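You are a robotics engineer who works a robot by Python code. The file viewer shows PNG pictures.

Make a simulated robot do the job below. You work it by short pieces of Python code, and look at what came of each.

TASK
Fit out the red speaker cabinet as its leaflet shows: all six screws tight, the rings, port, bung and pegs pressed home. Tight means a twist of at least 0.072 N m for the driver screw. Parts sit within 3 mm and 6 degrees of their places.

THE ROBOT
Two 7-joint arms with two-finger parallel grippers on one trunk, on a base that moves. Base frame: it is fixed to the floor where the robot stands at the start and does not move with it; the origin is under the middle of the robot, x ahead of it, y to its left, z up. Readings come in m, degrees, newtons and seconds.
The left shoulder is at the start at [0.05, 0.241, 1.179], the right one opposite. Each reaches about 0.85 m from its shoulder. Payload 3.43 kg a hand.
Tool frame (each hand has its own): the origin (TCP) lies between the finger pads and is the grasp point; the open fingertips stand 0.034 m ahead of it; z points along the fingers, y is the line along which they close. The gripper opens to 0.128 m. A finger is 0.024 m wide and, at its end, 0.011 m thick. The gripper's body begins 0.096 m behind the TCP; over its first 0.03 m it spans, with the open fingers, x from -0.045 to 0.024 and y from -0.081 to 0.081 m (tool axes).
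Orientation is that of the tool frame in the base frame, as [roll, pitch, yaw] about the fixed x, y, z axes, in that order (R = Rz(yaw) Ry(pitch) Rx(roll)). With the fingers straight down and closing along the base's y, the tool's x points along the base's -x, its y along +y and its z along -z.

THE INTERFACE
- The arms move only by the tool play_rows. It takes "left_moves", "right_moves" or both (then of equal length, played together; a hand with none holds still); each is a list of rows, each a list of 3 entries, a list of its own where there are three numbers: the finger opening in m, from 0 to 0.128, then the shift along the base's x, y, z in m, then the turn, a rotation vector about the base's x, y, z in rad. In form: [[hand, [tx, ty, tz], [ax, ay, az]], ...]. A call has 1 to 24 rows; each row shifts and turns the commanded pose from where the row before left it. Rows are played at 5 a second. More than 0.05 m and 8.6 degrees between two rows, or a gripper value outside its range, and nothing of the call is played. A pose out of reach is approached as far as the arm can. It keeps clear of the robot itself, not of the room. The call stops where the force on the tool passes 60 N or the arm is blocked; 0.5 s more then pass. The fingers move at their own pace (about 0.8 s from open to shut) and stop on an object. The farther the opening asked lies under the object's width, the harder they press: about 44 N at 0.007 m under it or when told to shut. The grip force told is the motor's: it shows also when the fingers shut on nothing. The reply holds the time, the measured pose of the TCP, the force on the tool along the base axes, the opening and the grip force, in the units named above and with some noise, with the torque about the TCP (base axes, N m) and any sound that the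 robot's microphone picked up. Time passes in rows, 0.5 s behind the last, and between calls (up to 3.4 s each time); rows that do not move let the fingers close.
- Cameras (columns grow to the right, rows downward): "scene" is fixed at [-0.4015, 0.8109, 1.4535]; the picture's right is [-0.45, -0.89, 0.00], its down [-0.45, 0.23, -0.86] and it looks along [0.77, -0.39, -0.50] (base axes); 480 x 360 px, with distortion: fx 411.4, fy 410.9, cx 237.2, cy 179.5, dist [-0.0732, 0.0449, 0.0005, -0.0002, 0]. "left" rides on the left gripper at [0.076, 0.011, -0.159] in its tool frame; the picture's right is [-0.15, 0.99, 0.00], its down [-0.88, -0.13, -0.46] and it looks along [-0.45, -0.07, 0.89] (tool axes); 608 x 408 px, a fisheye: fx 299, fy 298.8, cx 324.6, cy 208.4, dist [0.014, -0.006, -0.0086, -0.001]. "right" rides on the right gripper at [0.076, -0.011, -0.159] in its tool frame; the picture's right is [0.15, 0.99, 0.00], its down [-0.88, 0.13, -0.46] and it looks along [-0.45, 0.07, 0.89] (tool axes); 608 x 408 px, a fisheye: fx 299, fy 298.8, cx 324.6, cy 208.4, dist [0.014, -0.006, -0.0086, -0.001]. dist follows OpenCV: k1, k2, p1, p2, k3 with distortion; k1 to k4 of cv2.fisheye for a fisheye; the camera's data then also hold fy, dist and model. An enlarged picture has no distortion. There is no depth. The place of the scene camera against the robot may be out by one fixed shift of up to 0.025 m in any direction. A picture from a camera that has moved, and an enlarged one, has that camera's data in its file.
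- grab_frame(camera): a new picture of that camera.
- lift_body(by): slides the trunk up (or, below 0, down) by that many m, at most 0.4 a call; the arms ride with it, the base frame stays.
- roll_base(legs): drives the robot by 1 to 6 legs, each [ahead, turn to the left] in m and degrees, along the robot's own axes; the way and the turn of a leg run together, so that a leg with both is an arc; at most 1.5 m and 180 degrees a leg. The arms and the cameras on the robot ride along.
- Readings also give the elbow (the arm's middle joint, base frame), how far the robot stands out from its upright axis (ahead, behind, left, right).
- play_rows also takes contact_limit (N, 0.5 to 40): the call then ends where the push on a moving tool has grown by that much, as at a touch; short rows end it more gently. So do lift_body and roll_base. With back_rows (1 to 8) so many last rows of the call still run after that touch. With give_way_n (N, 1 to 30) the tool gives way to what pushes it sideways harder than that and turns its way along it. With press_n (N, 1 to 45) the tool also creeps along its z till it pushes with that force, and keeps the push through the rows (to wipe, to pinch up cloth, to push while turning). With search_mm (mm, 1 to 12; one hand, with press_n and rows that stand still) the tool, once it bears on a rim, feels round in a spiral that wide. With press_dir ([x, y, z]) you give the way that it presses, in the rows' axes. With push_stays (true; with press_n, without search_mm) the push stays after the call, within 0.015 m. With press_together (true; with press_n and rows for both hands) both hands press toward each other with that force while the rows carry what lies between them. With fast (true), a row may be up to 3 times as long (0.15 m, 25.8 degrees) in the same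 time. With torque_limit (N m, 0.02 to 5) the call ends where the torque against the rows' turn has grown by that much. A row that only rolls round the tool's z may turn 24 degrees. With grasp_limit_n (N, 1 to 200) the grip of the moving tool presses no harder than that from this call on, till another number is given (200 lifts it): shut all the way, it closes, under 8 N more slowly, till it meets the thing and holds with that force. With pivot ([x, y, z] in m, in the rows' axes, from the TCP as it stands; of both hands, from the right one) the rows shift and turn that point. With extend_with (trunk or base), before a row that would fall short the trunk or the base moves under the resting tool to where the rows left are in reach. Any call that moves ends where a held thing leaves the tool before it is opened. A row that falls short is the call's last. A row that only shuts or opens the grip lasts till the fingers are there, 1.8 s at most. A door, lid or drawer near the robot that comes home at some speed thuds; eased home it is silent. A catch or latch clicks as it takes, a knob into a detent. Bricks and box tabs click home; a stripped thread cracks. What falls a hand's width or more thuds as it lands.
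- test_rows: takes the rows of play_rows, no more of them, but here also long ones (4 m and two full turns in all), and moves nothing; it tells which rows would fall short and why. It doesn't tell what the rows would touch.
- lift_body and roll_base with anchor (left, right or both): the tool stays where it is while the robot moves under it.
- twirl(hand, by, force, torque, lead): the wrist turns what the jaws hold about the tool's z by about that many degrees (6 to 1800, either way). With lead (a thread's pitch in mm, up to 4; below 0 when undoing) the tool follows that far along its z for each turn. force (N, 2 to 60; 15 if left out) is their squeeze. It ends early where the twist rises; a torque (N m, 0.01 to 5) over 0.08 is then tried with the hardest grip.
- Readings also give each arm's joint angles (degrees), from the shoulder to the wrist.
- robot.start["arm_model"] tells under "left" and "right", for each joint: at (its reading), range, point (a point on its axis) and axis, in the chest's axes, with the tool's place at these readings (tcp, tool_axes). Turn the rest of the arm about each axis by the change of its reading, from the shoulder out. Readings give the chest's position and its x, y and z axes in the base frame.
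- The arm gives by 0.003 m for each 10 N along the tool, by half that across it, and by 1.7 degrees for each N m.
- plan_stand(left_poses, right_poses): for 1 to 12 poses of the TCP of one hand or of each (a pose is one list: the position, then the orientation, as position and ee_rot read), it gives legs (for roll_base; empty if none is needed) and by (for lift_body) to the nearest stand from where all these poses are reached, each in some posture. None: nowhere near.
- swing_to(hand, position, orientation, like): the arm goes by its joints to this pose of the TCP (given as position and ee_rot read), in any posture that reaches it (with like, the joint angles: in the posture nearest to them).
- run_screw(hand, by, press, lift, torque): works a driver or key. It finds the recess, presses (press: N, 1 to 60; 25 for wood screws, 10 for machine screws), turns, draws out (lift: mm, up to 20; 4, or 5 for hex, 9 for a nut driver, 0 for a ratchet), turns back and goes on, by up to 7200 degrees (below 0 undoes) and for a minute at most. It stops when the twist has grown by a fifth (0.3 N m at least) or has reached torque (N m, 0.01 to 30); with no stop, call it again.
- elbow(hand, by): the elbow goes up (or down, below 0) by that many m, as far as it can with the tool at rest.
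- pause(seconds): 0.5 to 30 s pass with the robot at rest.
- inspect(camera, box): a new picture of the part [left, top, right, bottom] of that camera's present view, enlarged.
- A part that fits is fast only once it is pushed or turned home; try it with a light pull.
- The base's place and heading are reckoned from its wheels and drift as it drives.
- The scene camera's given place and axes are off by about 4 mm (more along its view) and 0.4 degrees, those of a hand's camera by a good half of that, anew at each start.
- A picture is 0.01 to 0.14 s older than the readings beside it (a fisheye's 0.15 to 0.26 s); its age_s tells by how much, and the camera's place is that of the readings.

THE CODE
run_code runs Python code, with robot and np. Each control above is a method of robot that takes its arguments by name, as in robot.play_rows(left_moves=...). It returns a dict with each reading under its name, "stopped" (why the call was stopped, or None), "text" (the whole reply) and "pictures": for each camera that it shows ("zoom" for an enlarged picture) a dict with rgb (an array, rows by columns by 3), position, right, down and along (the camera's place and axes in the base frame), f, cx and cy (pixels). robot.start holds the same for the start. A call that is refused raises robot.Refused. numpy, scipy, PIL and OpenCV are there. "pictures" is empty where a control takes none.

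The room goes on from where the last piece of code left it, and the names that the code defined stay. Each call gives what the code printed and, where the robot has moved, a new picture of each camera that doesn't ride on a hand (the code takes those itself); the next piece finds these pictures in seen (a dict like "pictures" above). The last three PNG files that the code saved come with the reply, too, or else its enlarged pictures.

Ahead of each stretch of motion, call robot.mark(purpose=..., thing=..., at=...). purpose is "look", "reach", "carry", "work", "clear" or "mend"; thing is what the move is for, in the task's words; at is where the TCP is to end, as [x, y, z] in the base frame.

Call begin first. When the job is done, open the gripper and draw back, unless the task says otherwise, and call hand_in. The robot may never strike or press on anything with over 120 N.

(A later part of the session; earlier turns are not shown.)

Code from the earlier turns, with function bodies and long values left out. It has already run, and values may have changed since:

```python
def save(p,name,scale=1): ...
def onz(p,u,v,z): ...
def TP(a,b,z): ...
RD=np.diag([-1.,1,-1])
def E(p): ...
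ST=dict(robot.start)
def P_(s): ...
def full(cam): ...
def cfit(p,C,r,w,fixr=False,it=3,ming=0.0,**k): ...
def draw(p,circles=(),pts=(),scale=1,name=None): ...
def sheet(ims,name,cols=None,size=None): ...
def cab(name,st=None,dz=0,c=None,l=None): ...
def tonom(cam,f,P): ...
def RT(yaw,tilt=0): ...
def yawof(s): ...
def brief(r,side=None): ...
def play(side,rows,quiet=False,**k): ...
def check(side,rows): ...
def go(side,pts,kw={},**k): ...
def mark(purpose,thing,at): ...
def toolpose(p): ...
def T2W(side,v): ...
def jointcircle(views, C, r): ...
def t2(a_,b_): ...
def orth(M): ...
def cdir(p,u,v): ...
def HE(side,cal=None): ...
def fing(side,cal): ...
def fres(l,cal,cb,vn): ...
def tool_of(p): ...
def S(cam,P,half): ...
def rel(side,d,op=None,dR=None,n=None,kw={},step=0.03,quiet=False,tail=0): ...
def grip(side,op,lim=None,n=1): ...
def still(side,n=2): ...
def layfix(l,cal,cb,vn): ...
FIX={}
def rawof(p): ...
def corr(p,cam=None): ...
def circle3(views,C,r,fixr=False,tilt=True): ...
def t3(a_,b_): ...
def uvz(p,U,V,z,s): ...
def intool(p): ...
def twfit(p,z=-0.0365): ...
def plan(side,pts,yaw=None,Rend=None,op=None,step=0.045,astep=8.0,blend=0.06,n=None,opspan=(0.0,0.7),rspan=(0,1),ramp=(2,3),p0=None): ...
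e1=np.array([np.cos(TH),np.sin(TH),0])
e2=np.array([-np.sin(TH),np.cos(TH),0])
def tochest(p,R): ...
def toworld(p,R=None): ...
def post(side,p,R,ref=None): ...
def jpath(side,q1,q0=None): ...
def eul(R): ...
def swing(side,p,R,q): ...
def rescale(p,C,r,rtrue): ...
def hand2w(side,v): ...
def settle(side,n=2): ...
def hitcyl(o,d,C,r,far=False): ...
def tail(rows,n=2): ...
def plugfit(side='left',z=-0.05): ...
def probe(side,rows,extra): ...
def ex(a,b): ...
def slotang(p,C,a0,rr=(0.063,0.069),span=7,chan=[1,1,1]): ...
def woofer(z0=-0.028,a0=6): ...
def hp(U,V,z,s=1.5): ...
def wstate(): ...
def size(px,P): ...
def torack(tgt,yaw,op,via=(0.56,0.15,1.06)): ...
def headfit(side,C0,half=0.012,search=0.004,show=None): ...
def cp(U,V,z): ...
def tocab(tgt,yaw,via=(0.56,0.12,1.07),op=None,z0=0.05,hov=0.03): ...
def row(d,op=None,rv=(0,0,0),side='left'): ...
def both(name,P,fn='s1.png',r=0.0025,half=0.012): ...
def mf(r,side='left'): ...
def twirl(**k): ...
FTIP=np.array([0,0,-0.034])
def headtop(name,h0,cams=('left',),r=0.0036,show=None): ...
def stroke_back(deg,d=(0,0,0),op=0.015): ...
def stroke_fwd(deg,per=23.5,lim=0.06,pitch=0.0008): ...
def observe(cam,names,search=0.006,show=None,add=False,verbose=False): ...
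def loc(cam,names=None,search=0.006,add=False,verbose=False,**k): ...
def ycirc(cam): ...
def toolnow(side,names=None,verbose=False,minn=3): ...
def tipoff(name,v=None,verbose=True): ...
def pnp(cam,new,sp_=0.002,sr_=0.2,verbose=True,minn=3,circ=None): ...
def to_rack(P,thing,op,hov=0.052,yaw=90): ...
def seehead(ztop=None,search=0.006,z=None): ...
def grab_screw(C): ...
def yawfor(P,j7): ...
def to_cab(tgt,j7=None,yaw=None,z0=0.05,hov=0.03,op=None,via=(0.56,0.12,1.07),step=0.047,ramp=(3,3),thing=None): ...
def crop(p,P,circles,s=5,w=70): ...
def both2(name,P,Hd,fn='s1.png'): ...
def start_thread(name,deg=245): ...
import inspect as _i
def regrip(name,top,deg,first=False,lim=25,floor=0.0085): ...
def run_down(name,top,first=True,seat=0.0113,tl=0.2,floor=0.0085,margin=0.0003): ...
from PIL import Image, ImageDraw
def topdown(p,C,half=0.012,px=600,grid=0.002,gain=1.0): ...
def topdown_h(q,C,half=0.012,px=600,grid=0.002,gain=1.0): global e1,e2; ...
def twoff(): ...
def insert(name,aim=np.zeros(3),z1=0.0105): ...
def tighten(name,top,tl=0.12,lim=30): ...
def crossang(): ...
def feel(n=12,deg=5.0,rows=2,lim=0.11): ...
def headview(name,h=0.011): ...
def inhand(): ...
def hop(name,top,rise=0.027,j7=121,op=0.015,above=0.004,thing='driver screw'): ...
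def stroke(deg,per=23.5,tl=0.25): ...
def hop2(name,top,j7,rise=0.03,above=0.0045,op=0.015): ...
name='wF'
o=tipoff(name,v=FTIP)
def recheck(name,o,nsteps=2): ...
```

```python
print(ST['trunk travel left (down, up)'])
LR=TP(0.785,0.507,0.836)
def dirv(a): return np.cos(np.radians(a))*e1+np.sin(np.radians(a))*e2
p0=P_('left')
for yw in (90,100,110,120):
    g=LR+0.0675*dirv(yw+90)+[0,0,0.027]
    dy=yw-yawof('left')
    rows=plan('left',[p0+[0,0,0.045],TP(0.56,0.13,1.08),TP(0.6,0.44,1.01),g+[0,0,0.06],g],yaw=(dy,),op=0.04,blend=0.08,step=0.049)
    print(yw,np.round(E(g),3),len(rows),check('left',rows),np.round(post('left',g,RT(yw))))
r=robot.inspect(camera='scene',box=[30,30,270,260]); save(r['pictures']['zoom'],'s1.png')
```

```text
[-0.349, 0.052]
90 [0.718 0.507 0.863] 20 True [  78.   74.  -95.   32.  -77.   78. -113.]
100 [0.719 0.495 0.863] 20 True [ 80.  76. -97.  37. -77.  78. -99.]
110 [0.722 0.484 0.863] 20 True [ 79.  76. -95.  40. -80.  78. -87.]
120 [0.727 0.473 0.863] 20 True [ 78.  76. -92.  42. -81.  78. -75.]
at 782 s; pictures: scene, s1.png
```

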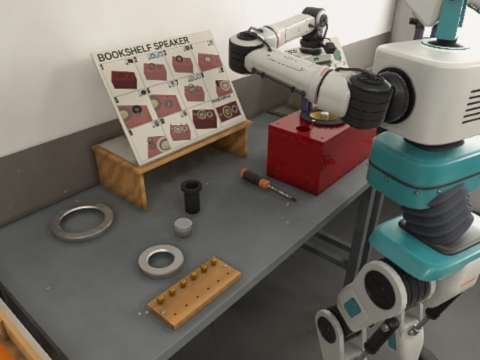

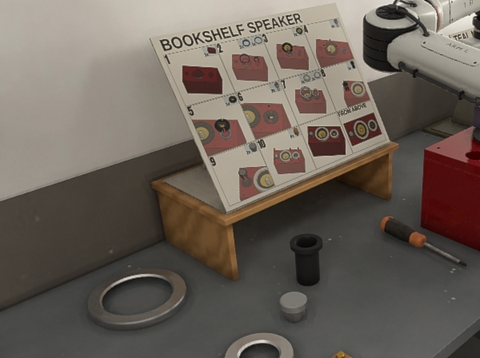

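```python
ims=[]
for box in ([170,68,225,110],[195,65,250,107],[130,105,185,160],[178,95,245,140]):
    r=robot.inspect(camera='scene',box=box); ims.append(Image.fromarray(np.asarray(r['pictures']['zoom']['rgb']).astype(np.uint8)))
sheet(ims,'s1.png',cols=2,size=700)
```

```text
at 782 s; pictures: s1.png
```

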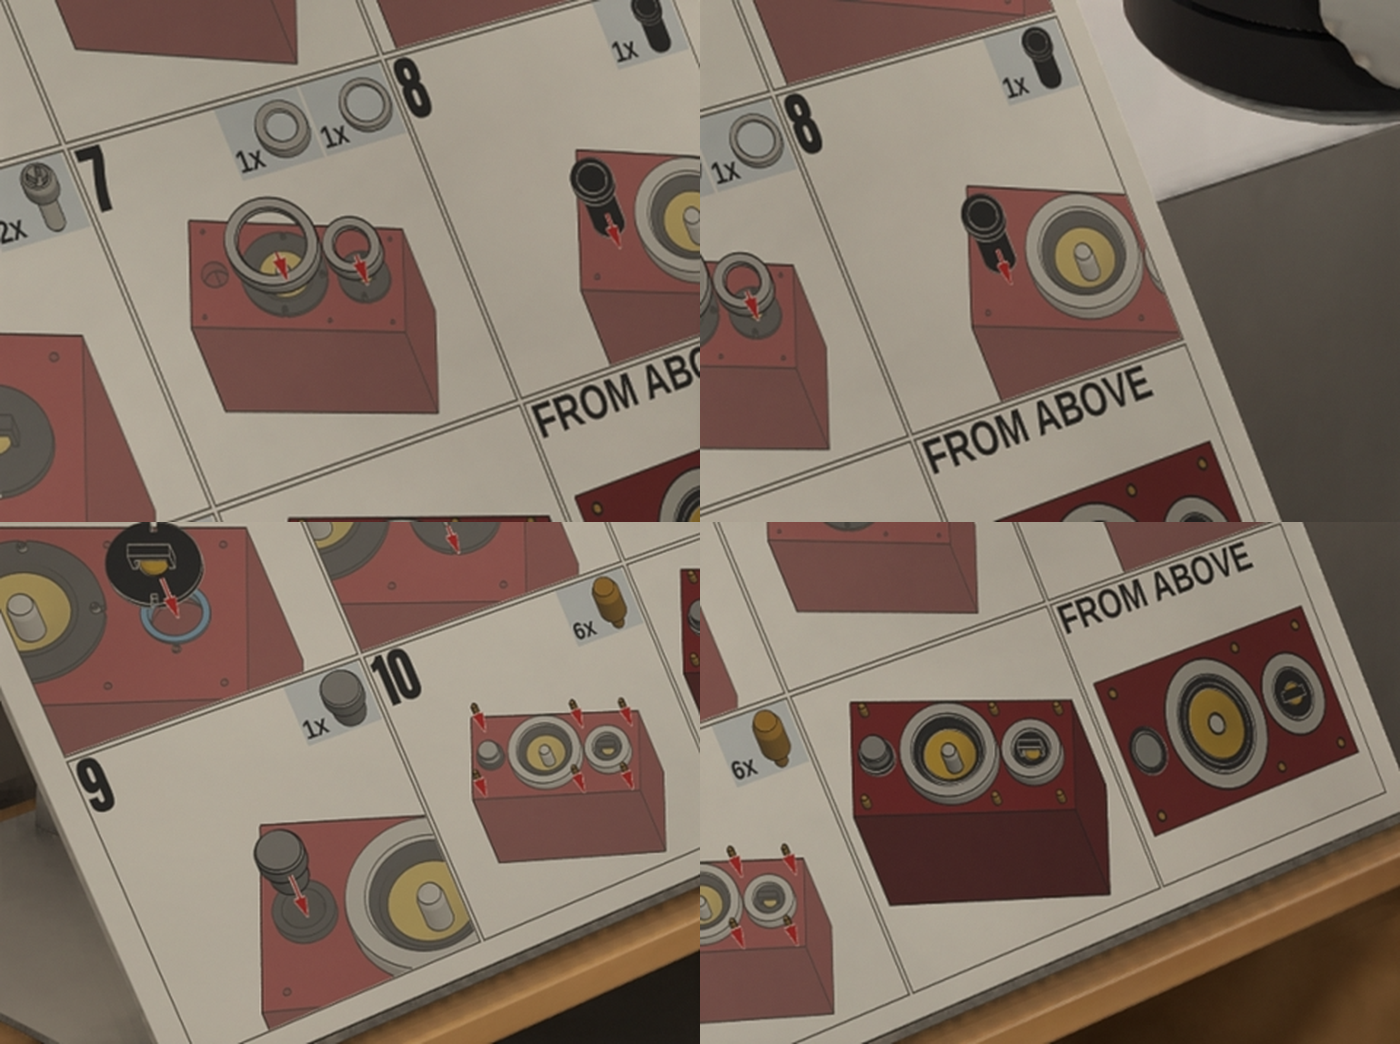

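```python
yw=95; g=LR+0.0675*dirv(yw+90)+[0,0,0.027]
mark('reach','large trim ring',g)
play('left',[row([0,0,0],op=0.016)],quiet=True)
p0=P_('left')
rows=plan('left',[p0+[0,0,0.05],TP(0.55,0.13,1.08),TP(0.6,0.47,1.0),g+[0,0,0.075],g+[0,0,0.04]],yaw=(yw-yawof('left'),),op=0.044,blend=0.08,step=0.049,opspan=(0.08,1),rspan=(0.04,0.9),ramp=(2,3))
assert check('left',rows); print(len(rows))
r=play('left',tail(rows,3) if len(rows)<=21 else rows)
if len(rows)>21: settle('left',2)
FIX.pop('left',None)
draw(corr(full('left'),'left'),[(LR,0.077),(LR,0.058)],scale=2,name='s1.png')
```

```text
22
t 787.6 | left E [0.7174 0.5022 0.9014] yaw 95.2 rot [-180.    -0.2] F [0.5, 0.2, 0.2] M [0.0, 0.03, -0.02] open 0.0445 grip 0.1 q [  86   78  -96   38  -83   83 -104] | left joints allow a turn about the tool's z of: [60.0, -270.0]
at 788 s; pictures: scene, s1.png
```

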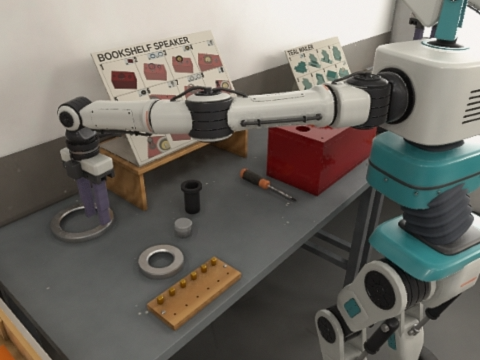

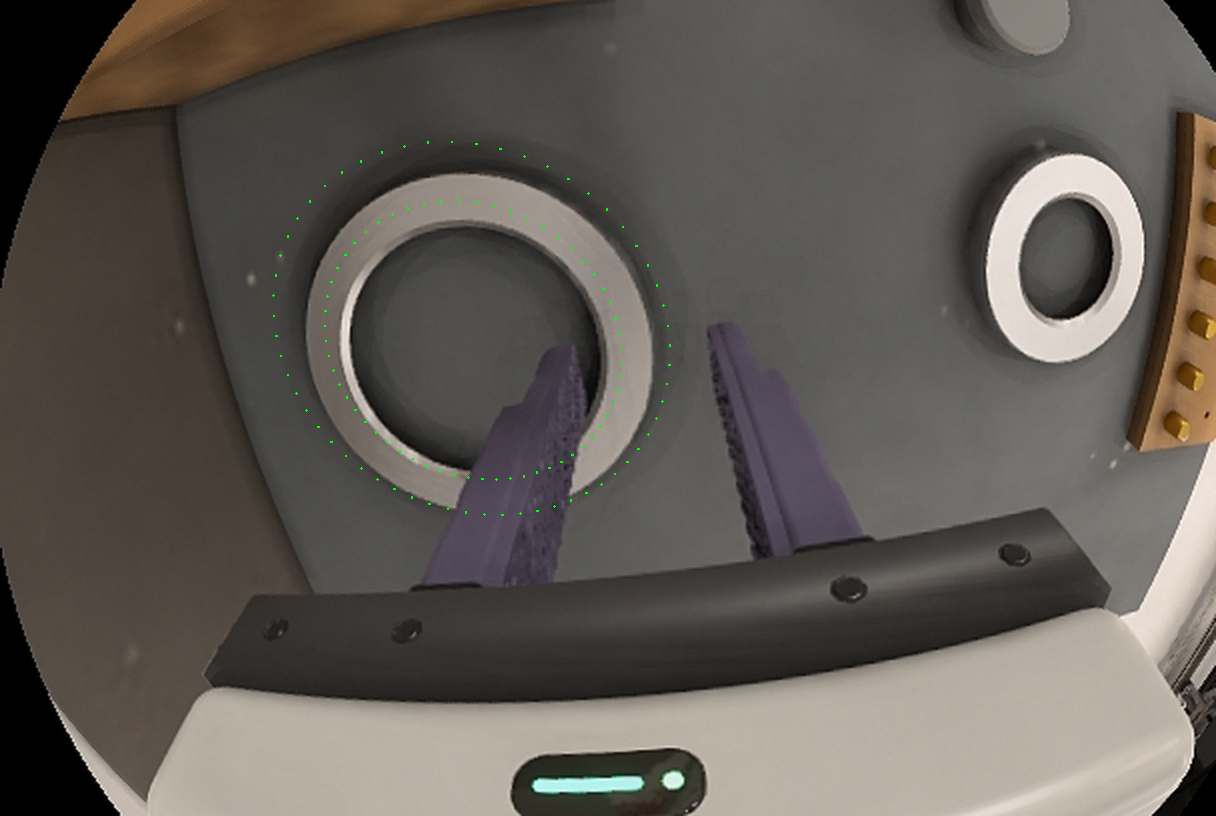

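```python
p=S('left',LR,0.085); print(E(p['position']))
draw(p,[],scale=2,name='s1.png')
r=robot.inspect(camera='scene',box=[42,192,122,252]); save(r['pictures']['zoom'],'s2.png',2)
```

```text
[0.7117 0.4262 1.0587]
at 788 s; pictures: s1.png, s2.png
```

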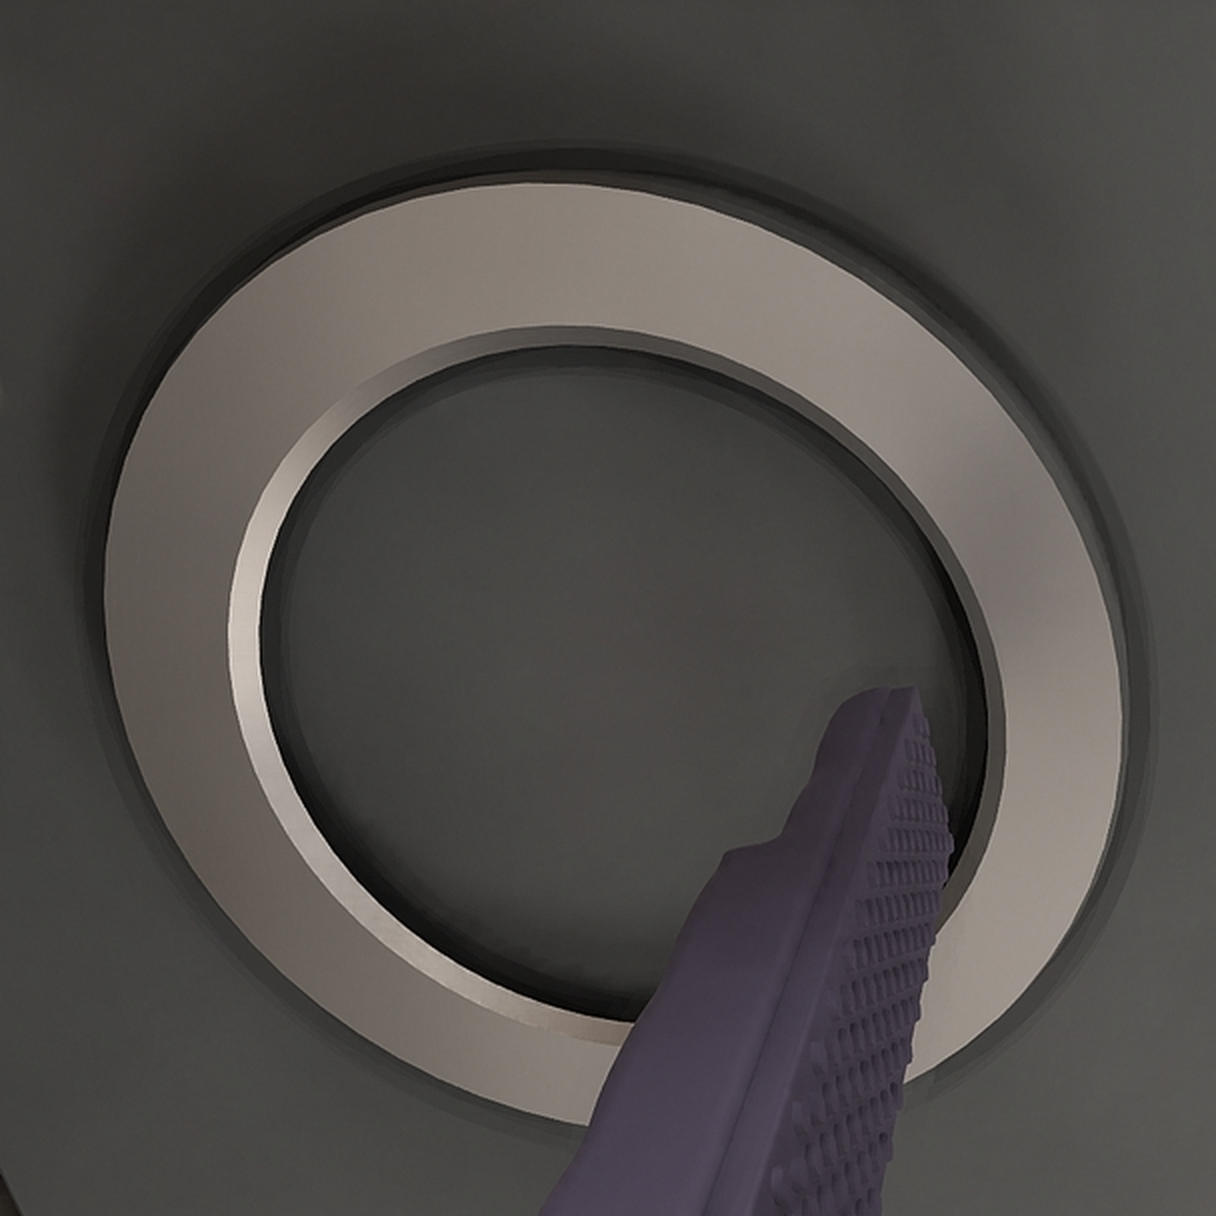

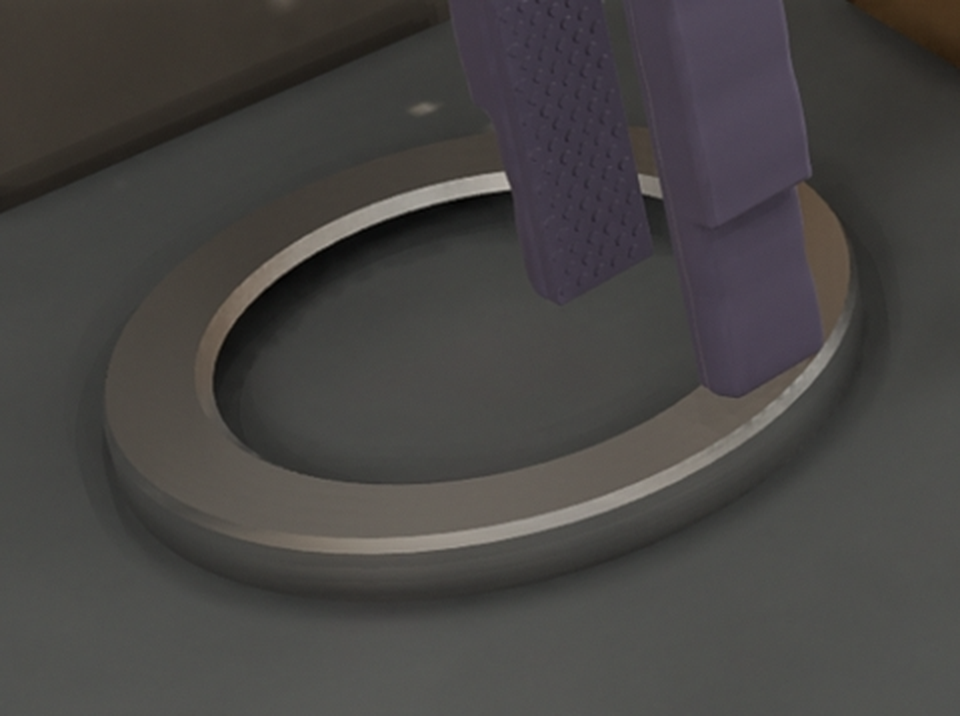

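```python
q=dict(p)
def uv2(p,u,v,z): return onz(p,u,v,z) 
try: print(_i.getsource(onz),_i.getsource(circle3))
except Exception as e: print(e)
```

```text
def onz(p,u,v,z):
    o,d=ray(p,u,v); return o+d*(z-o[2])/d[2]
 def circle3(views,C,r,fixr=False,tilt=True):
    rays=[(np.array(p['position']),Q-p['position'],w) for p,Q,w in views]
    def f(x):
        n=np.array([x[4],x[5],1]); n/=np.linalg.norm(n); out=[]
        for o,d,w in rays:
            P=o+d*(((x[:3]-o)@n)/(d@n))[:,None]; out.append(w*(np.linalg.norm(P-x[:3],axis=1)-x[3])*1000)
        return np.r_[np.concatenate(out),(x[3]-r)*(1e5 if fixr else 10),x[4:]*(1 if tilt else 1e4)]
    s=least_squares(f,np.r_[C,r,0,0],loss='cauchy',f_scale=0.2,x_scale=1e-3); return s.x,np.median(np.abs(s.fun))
at 788 s; pictures: none, as the robot has not moved
```

```python
def circ_px(p,pts,z,s=2):
    Q=np.array([onz(p,u/s,v/s,z) for u,v in pts]); A=np.c_[2*Q[:,:2],np.ones(len(Q))]; x=np.linalg.lstsq(A,(Q[:,:2]**2).sum(1),rcond=None)[0]
    return np.r_[x[:2],z],np.sqrt(x[2]+x[0]**2+x[1]**2)
z=0.836
Co,ro=circ_px(p,[(104,600),(540,184),(1122,710),(590,1126),(1000,1030)],z)
Co,ro,res,fr,Qo=cfit(p,Co,ro,0.002,chan=[1,0,0],sign=-1,n=180); print('top outer',E(Co),ro,res,fr)
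Ci,ri=circ_px(p,[(229,630),(570,326),(1005,740),(620,1043)],z)
Ci,ri,res,fr,Qi=cfit(p,Ci,ri,0.001,chan=[1,0,0],n=180); print('top inner',E(Ci),ri,res,fr)
for dz in (0,0.002,0.003,0.004):
    Cl,rl=circ_px(p,[(261,630),(570,345),(987,720),(630,1021)],z-dz)
    Cl,rl,res,fr,Ql=cfit(p,Cl,rl,0.001,chan=[1,0,0],sign=1,n=180); print('lip',dz,E(Cl),rl,res,fr)
# the scene camera
ps=S('scene',LR,0.09); print(E(ps['position']))
for zz in (0.836,0.830,0.825,0.82):
    Cs=p['position']+(Co-p['position'])*(zz-p['position'][2])/(z-p['position'][2]); rs=ro*(zz-p['position'][2])/(z-p['position'][2]); print(zz,E(Cs),rs)
draw(ps,[(Co,ro),(Co,ri)],scale=2,name='s1.png')
```

```text
top outer [0.7912 0.5086 0.836 ] 0.07619150809223887 0.029527618220663576 1.0
top inner [0.7912 0.5086 0.836 ] 0.058510607746721024 0.019079404530653737 0.9929577464788732
lip 0 [0.7901 0.5075 0.836 ] 0.05477701821831509 0.01806144605841567 1.0
lip 0.002 [0.7908 0.5082 0.834 ] 0.055268856070247264 0.01809770537683497 1.0
lip 0.003 [0.7912 0.5086 0.833 ] 0.05551477661630185 0.01799470267689618 1.0
lip 0.004 [0.7915 0.509  0.832 ] 0.05576071670389481 0.017844920485367982 1.0
[-0.0738  0.9008  1.4545]
0.836 [0.7912 0.5086 0.836 ] 0.07619150809223887
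0.83 [0.7933 0.5108 0.83  ] 0.07824423029336122
0.825 [0.7951 0.5127 0.825 ] 0.07995483212762984
0.82 [0.7969 0.5145 0.82  ] 0.08166543396189845
at 788 s; pictures: s1.png
```

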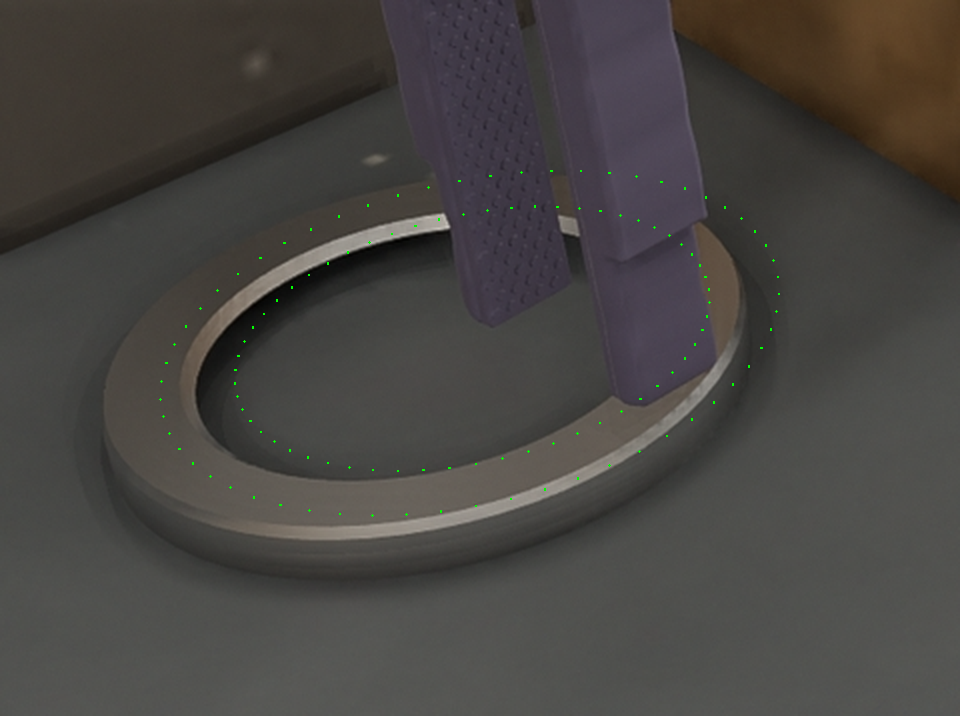

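```python
def ring_in_hand(C0,ro=0.0762,ri=0.0585,half=0.09,w=0.004,side='left'):
    """centre of the ring's top face in the hand's frame, from its size"""
    p=S(side,P_(side)+hand2w(side,C0),half); q=intool(p)
    C,r,res,fr,Q=cfit(q,np.array(C0,float),ro,w,chan=[1,0,0],sign=-1,n=180,ming=1.0); return C,r,res,fr,q
tp,tR=tool_of(p); v=RD@tR.T@(Co-tp); print(v)
want=np.array([0,-0.0662,-0.028]); d=hand2w('left',v-want); print(E(d))
rows=plan('left',[P_('left')+[d[0],d[1],d[2]*0.3],P_('left')+d],op=0.044,step=0.012,blend=0.01,ramp=(1,2))
r=play('left',tail(rows,3))
C,r_,res,fr,q=ring_in_hand(want); print(C,r_,res,fr); C=rescale(q,C,r_,0.0762); print(C)
draw(q,[(C,0.0762),(C,0.0585)],scale=1.5,name='s1.png')
```

```text
[-0.0008 -0.0744 -0.0656]
[ 0.0083 -0.0002 -0.0376]
t 789.8 | left E [0.7256 0.5009 0.8647] yaw 95.1 rot [-179.9   -0.2] F [0.2, -0.6, 0.2] M [-0.01, 0.01, 0.04] open 0.0445 grip 0.1 q [  79   72  -96   30  -77   79 -108] | left_mean force: [0.01, -0.17, -0.14] | right_mean force: [-0.32, 0.06, 0.27] | left joints allow a turn about the tool's z of: [60.0, -280.0]
[ 0.0004 -0.0654 -0.028 ] 0.07595463948942115 0.04368182992656178 1.0
[ 0.0007 -0.0657 -0.0286]
at 790 s; pictures: scene, s1.png
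```

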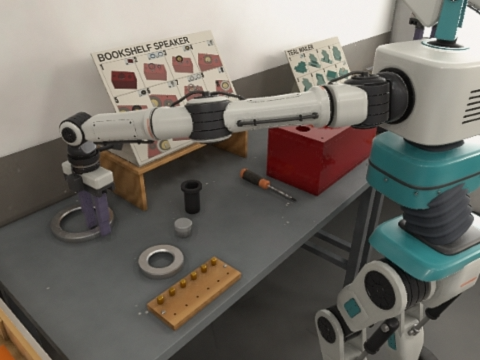

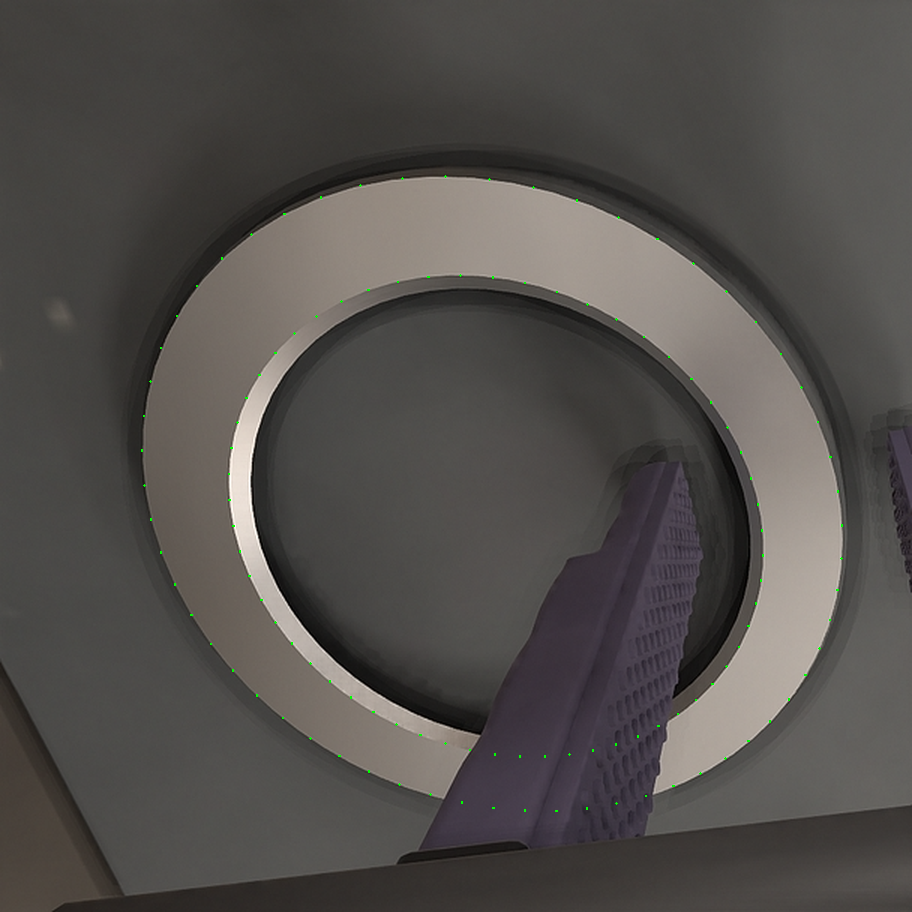

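```python
d=hand2w('left',[C[0],C[1]+0.0662,-0.0019])
r=play('left',[row(d),row([0,0,0],op=0.014),row([0,0,0],op=0.014)])
def ringpose(C0,ro=0.0762,ri=0.0585,half=0.09,w=0.004,show=None):
    C,r_,res,fr,q=ring_in_hand(C0,ro,ri,half,w)
    C,r_,res,fr,Q=cfit(q,C,r_,0.002,chan=[1,0,0],sign=-1,n=180,ming=1.0); C=rescale(q,C,r_,ro)
    x,m=circle3([(q,Q,1.0)],C,ro,fixr=True)
    print('centre',np.round(C*1000,1),'res %.2f fr %.2f'%(res,fr),'| free tilt: c',np.round(x[:3]*1000,1),'n',np.round(np.degrees(x[4:]),1),'res %.2f'%m)
    if show: draw(q,[(C,ro),(C,ri)],scale=1.5,name=show)
    return C,x
C,x=ringpose([0,-0.0662,-0.0267])
mark('carry','large trim ring',cab('W',dz=0.043)+0.0662*dirv(185))
r=play('left',tail([row([0,0,z]) for z in (0.002,0.004,0.006,0.006,0.004)],2))
C,x=ringpose(C,show='s1.png')
```

```text
t 791.4 | left E [0.7259 0.501  0.8628] yaw 95.1 rot [-180.    -0.3] F [-0.9, -0.5, 0.8] M [-0.12, 0.02, 0.05] open 0.0213 grip 43.4 q [  78   72  -95   30  -77   79 -108] | left_mean force: [-0.33, -0.03, 0.4] | right_mean force: [0.03, -0.32, -0.12] | left joints allow a turn about the tool's z of: [60.0, -280.0]
centre [ -0.5 -65.8 -26.8] res 0.05 fr 0.98 | free tilt: c [ -0.6 -65.9 -26.8] n [-0.1 -0.1] res 0.03
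t 793.0 | left E [0.7254 0.5014 0.8846] yaw 95.2 rot [179.8  -0.3] F [-0.9, 0.1, -1.5] M [-0.03, 0.09, 0.0] open 0.0211 grip 43.5 q [  82   74  -95   31  -80   82 -107] | left_mean force: [-0.5, 0.27, -1.21] | right_mean force: [0.37, 0.17, 0.09] | left joints allow a turn about the tool's z of: [60.0, -280.0]
centre [ -0.6 -65.8 -26.8] res 0.04 fr 0.98 | free tilt: c [ -0.6 -65.9 -26.8] n [-0.1 -0.1] res 0.03
at 793 s; pictures: scene, s1.png
```

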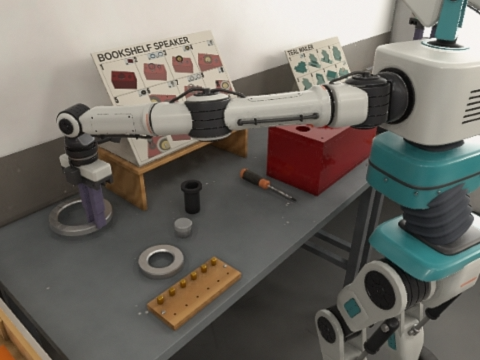

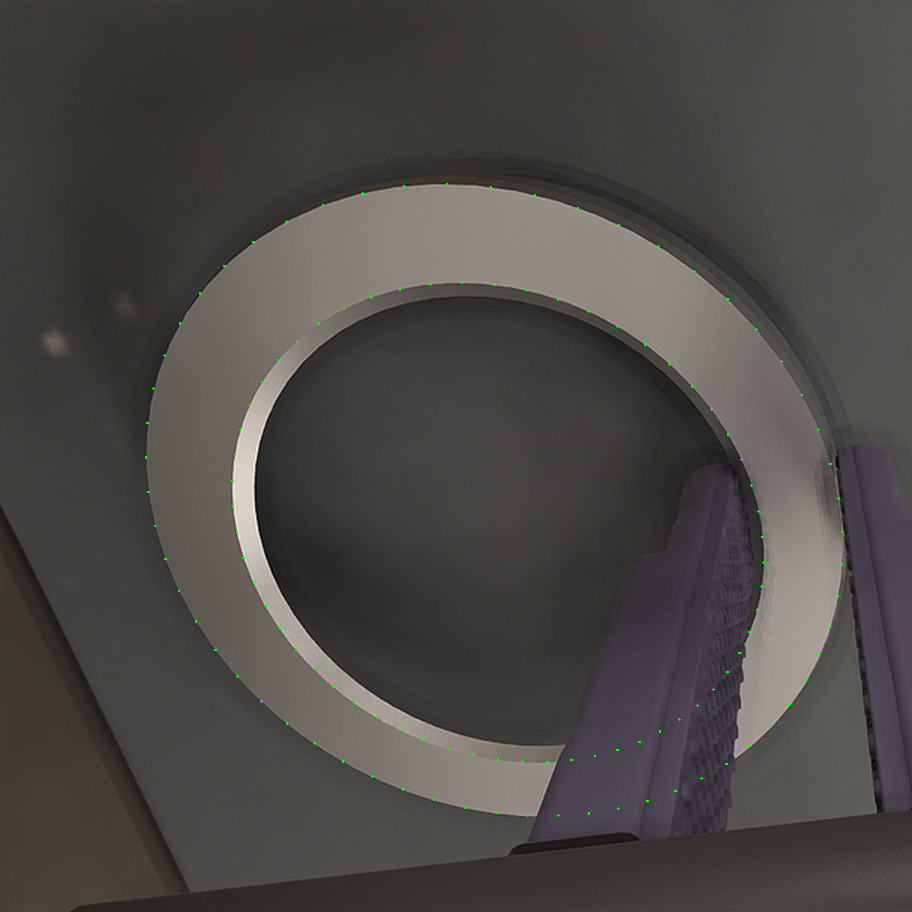

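```python
RING=np.array([-0.0006,-0.0658,-0.0268]); Wc=cab('W')+0.0011*e1-0.0007*e2
yw=95; tgt=Wc+[0,0,0.033]-RT(yw)@RD@RING; print(E(tgt))
p0=P_('left')
rows=plan('left',[p0+[0,0,0.03],TP(0.575,0.47,0.99),TP(0.54,0.13,1.08),tgt+[0,0,0.03],tgt],yaw=yw,blend=0.09,step=0.04,ramp=(4,4))
assert check('left',rows); print(len(rows))
r=play('left',tail(rows,3))
C,x=ringpose(RING,show='s1.png')
def ringoff(Cin,centre,verbose=True):
    tp,tR=toolnow('left',verbose=verbose); c=tp+tR@RD@Cin; o=c-centre
    print('   off',np.round(E(o)*1000,2),'tilt',np.round(np.degrees(E(np.cross([0,0,-1],tR[:,2])))[:2],2),'z by reading %.1f'%((P_('left')[2]+Cin[2]-centre[2])*1000)); return o,c
o,c=ringoff(C,Wc)
loc('right'); draw(S('right',Wc+[0,0,0.015]-0.03*e2,0.07),[(c,0.0762),(c-[0,0,0.0155],0.0782),(Wc+[0,0,0.0074],0.072)],scale=1.5,name='s2.png')
```

```text
[ 0.4413 -0.1677  1.0487]
25
t 795.1 | left E [0.5848 0.4418 0.9928] yaw 95.3 rot [-179.2    0.4] F [0.3, 0.4, 0.4] M [0.01, -0.01, 0.0] open 0.0139 grip 0.0 q [ 97 109 -85  93 -92 101 -80] | left joints allow a turn about the tool's z of: [90.0, -250.0] | stopped in row 9 (left hand): the held thing left the tool; the commanded pose is now the measured one | STOPPED: stopped in row 9 (left hand): the held thing left the tool; the commanded pose is now the measured one
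centre [  0.5 -65.4 -28. ] res 0.16 fr 0.69 | free tilt: c [  0.5 -65.4 -28. ] n [-0. -0.] res 0.16
Traceback (most recent call last):
  File "code177", line 12, in <module>
    o,c=ringoff(C,Wc)
        ~~~~~~~^^^^^^
  File "code177", line 10, in ringoff
    tp,tR=toolnow('left',verbose=verbose); c=tp+tR@RD@Cin; o=c-centre
          ~~~~~~~^^^^^^^^^^^^^^^^^^^^^^^^
  File "code94", line 33, in toolnow
    pnp(side,new,verbose=verbose,minn=minn,circ=c); return tool_of(corr(FULL[side],side))
    ~~~^^^^^^^^^^^^^^^^^^^^^^^^^^^^^^^^^^^^^^^^^^^
  File "code95", line 6, in pnp
    if len(new)+(2 if circ else 0)<minn: raise RuntimeError('too few features: %s'%[n_ for n_,d in new])
                                         ^^^^^^^^^^^^^^^^^^^^^^^^^^^^^^^^^^^^^^^^^^^^^^^^^^^^^^^^^^^^^^^
RuntimeError: too few features: []
at 795 s; pictures: scene, s1.png
```

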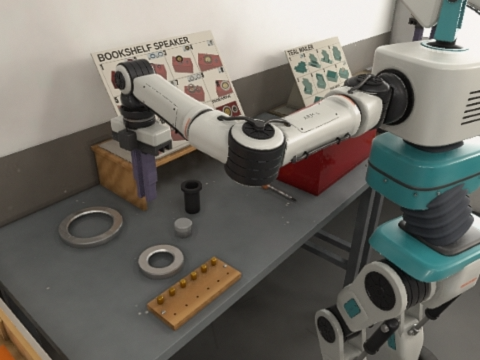

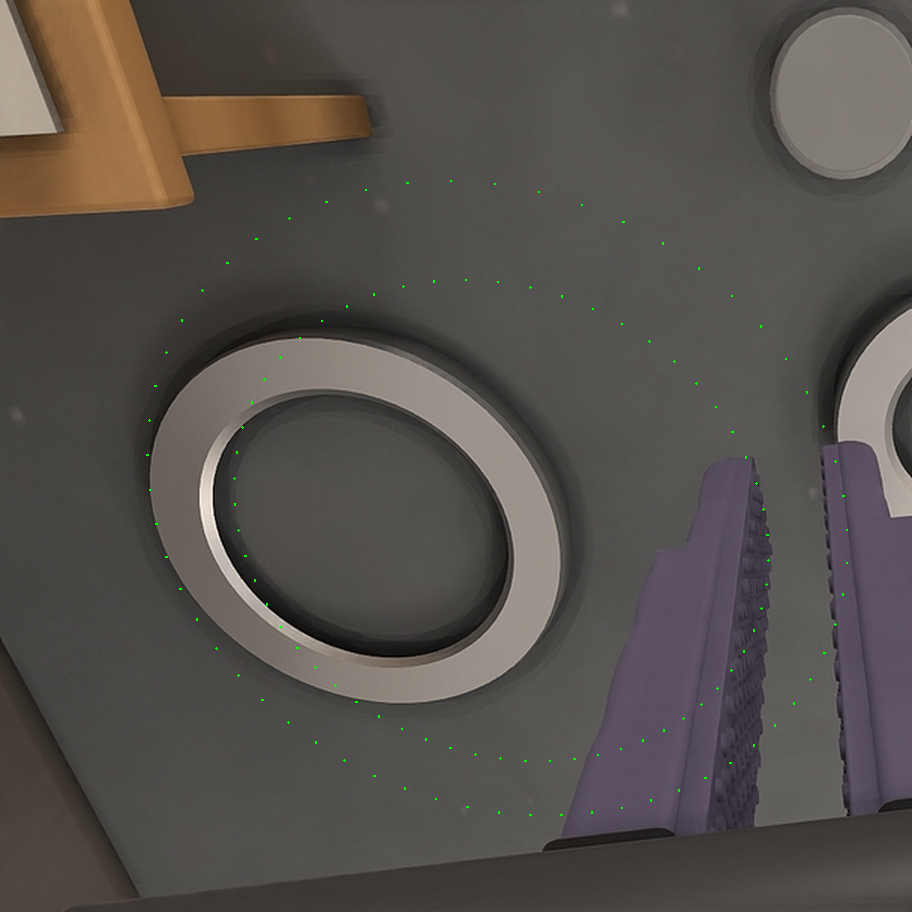

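```python
print(r['text'][-500:]); print([k for k in r if k not in ST or 'sound' in k or 'hear' in k])
print(np.round([np.r_[E(np.array(x[1]))*1000] for x in rows[:10]],1))
p=S('left',TP(0.76,0.49,0.836),0.12)
draw(p,[],scale=1.5,name='s1.png')
```

```text
121.6, 65.9, -92.6, 100.1, -72.1, 113.2, -135.1]
right_elbow: [0.3289, -0.5317, 1.252]
left joints allow a turn about the tool's z of: [90.0, -250.0]
trunk travel left (down, up): [-0.347, 0.054]
robot x, y, heading: [0.1462, -0.0226, 1.1]
stands out: [0.45, 0.28, 0.692, 0.578]
chest position: [0.1442, -0.0205, 1.1762]
chest axes: [[0.9998, 0.0212, 0.0], [-0.0212, 0.9998, 0.0], [0.0, 0.0, 1.0]]
stopped in row 9 (left hand): the held thing left the tool; the commanded pose is now the measured one
[]
[[  0.    0.    8.9]
 [ -7.9  -1.6  15.4]
 [-20.2  -4.2  16.6]
 [-30.   -6.3  17.9]
 [-34.5  -8.7  18. ]
 [-30.7 -17.7  17.9]
 [-22.1 -28.6  16.3]
 [-11.8 -35.7  13.1]
 [ -4.5 -38.3  10.4]
 [ -4.  -38.4  10.2]]
at 795 s; pictures: s1.png
```

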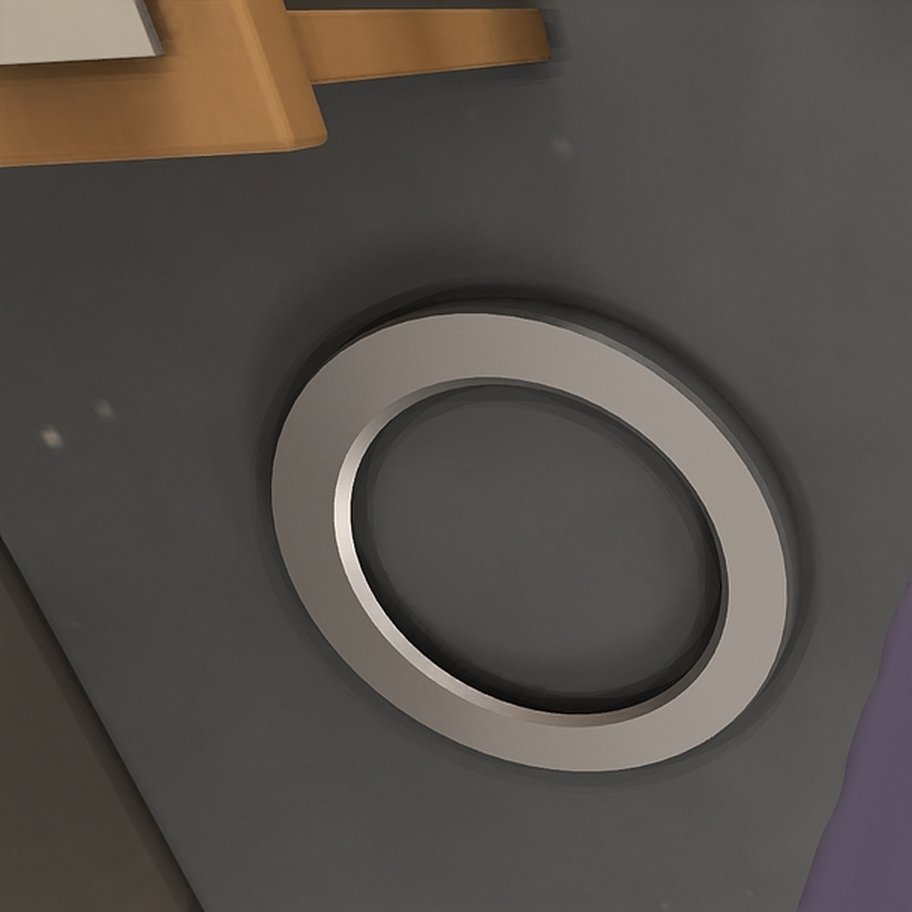

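```python
Co,ro=circ_px(p,[(271,490),(470,314),(787,600),(590,771)],0.836,s=1.5)
Co,ro,res,fr,Qo=cfit(p,Co,ro,0.002,chan=[1,0,0],sign=-1,n=180); print(E(Co),ro,res,fr); Co=rescale(p,Co,ro,0.0762); print(E(Co))
tp,tR=tool_of(p); Co=Co+(P_('left')-tp)
g=np.r_[Co[:2],0.836]+0.066*dirv(185)+[0,0,0.0235]
mark('mend','large trim ring',g)
rows=plan('left',[g+[0,0,0.07],g+[0,0,0.025]],yaw=95,op=0.044,blend=0.05,step=0.035,ramp=(2,3))
assert check('left',rows); r=play('left',tail(rows,3))
C,x=ringpose([0,-0.066,-0.0485],w=0.008,show='s1.png')
```

```text
[0.7566 0.5023 0.836 ] 0.0758749906225608 0.13864854253570202 1.0
[0.7574 0.5029 0.8347]
t 797.3 | left E [0.6928 0.4972 0.8845] yaw 94.9 rot [180.   -0.1] F [0.3, -0.1, 0.7] M [0.0, 0.0, -0.01] open 0.0439 grip 0.1 q [ 83  85 -95  51 -83  80 -99] | left_mean force: [0.3, -0.05, -0.22] | right_mean force: [-0.05, -0.06, -0.09] | left joints allow a turn about the tool's z of: [70.0, -270.0]
centre [  1.4 -65.3 -48.4] res 0.03 fr 1.00 | free tilt: c [  1.4 -65.3 -48.4] n [0.1 0.1] res 0.03
at 797 s; pictures: scene, s1.png
```

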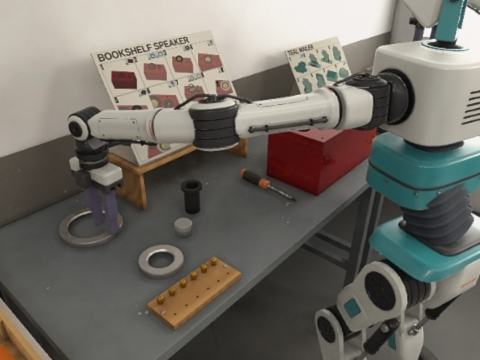

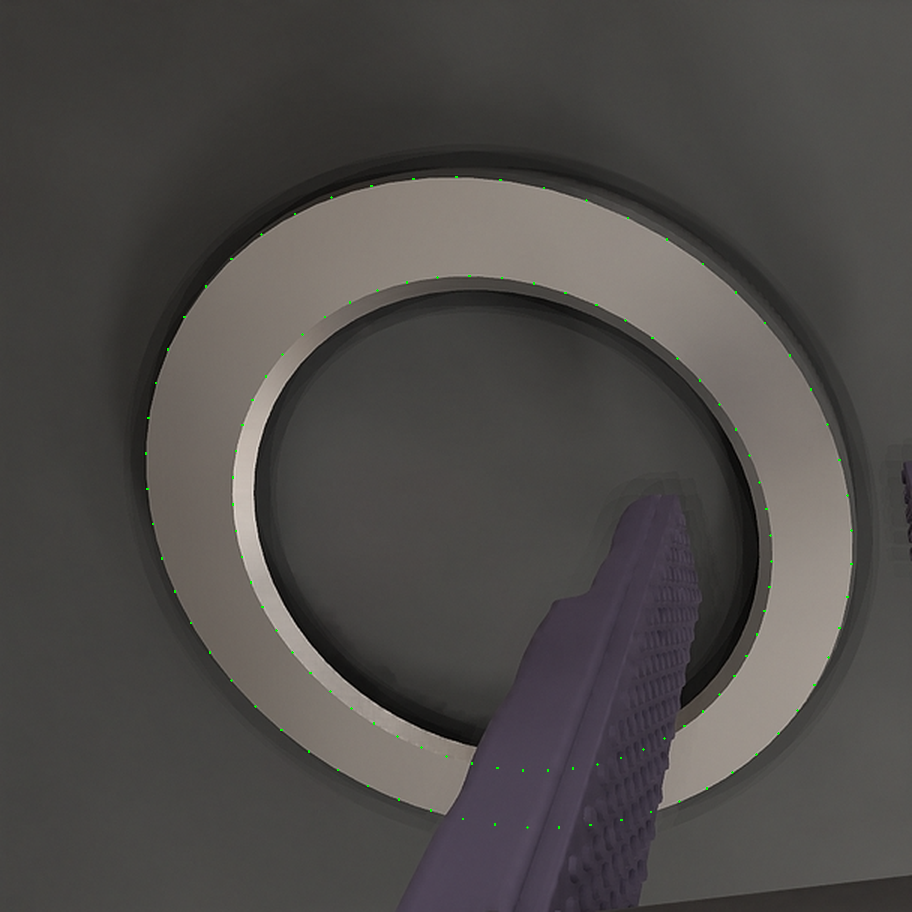

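```python
d=hand2w('left',C-np.array([0,-0.0658,-0.0235]))
r=play('left',tail([row([d[0],d[1],d[2]*0.3]),row([0,0,d[2]*0.3]),row([0,0,d[2]*0.25]),row([0,0,d[2]*0.15])],1),contact_limit=6)
assert not r['stopped']
r=play('left',[row([0,0,0],op=0.012)]*2)
C,x=ringpose([0,-0.0658,-0.0235])
mark('carry','large trim ring',cab('W',dz=0.043)+0.0662*dirv(185))
r=play('left',tail([row([0,0,z]) for z in (0.0015,0.003,0.005,0.007,0.008,0.008,0.008,0.007,0.005,0.003,0.0015)],1))
C,x=ringpose(C,show='s1.png')
```

```text
t 798.7 | left E [0.6922 0.4996 0.8592] yaw 94.9 rot [179.9  -0.1] F [-0.7, 0.1, -0.2] M [-0.04, 0.0, 0.0] open 0.0439 grip 0.1 q [  79   83  -97   48  -79   76 -101] | left joints allow a turn about the tool's z of: [70.0, -270.0]
t 799.7 | left E [0.6925 0.4991 0.8592] yaw 94.8 rot [179.8   0. ] F [-0.2, 0.6, 0.4] M [0.01, 0.05, -0.04] open 0.0222 grip 43.8 q [  79   83  -97   48  -79   76 -101] | left_mean force: [-0.1, -0.22, 0.0] | right_mean force: [-0.02, 0.15, -0.18] | left joints allow a turn about the tool's z of: [70.0, -270.0]
centre [ -0.1 -66.  -23.1] res 0.04 fr 1.00 | free tilt: c [  0.  -66.  -23.2] n [0.1 0.2] res 0.03
t 802.2 | left E [0.6913 0.4981 0.9175] yaw 94.8 rot [179.8   0. ] F [-0.7, 0.5, -1.5] M [-0.03, 0.09, 0.01] open 0.0222 grip 43.5 q [ 86  86 -91  51 -87  86 -99] | left joints allow a turn about the tool's z of: [70.0, -270.0]
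centre [ -0.1 -66.  -23.1] res 0.05 fr 1.00 | free tilt: c [ -0.1 -66.  -23.2] n [0.1 0.2] res 0.03
at 802 s; pictures: scene, s1.png
```

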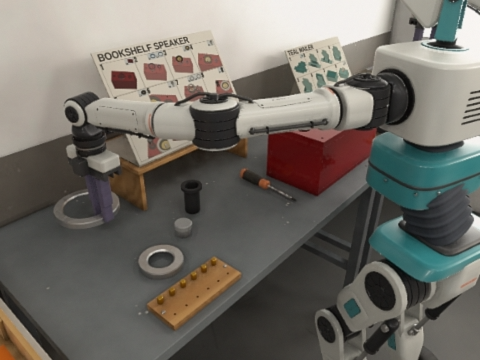

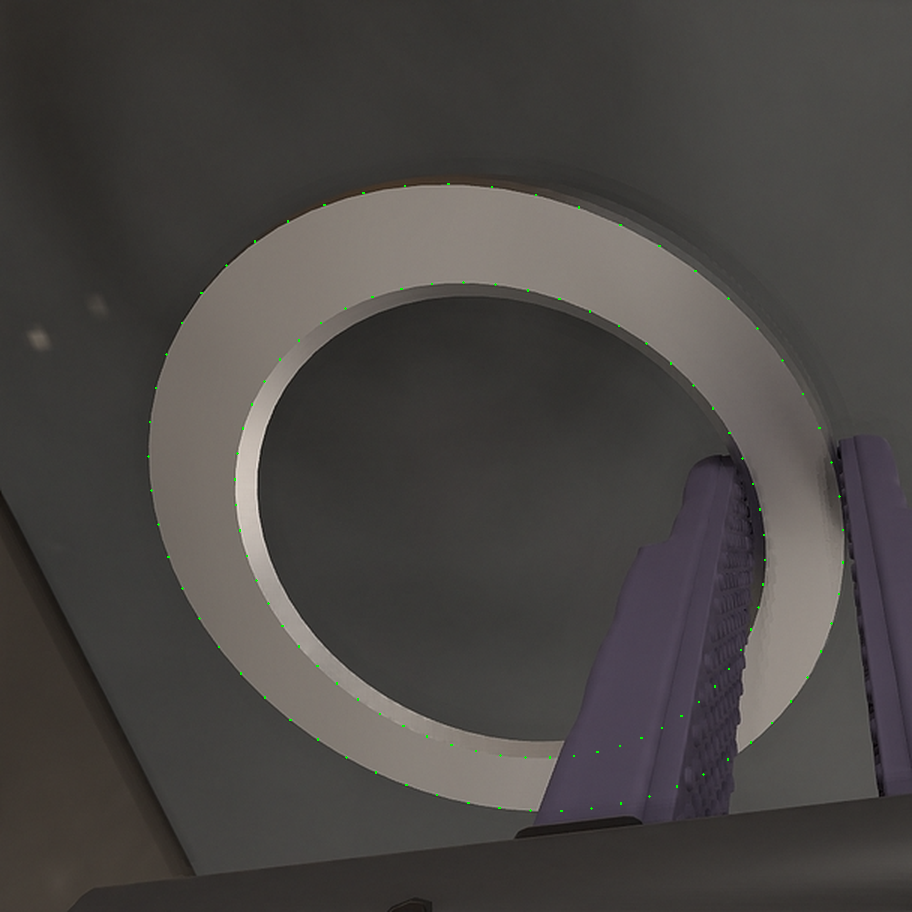

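```python
RING=C.copy()
rows=plan('left',[TP(0.60,0.48,0.965),TP(0.56,0.41,1.005)],blend=0.07,step=0.017,ramp=(5,4))
assert check('left',rows); print(len(rows))
r=play('left',tail(rows,1))
C,x=ringpose(RING,show='s1.png')
```

```text
16
t 805.8 | left E [0.5605 0.409  1.0039] yaw 94.8 rot [179.7   0. ] F [-0.2, 1.1, -1.1] M [-0.05, 0.11, 0.01] open 0.0222 grip 43.8 q [ 96 112 -82 102 -89 104 -74] | left joints allow a turn about the tool's z of: [90.0, -240.0]
centre [ -0.1 -66.1 -23.1] res 0.05 fr 0.99 | free tilt: c [ -0.1 -66.  -23.2] n [0.1 0.2] res 0.03
at 806 s; pictures: scene, s1.png
```

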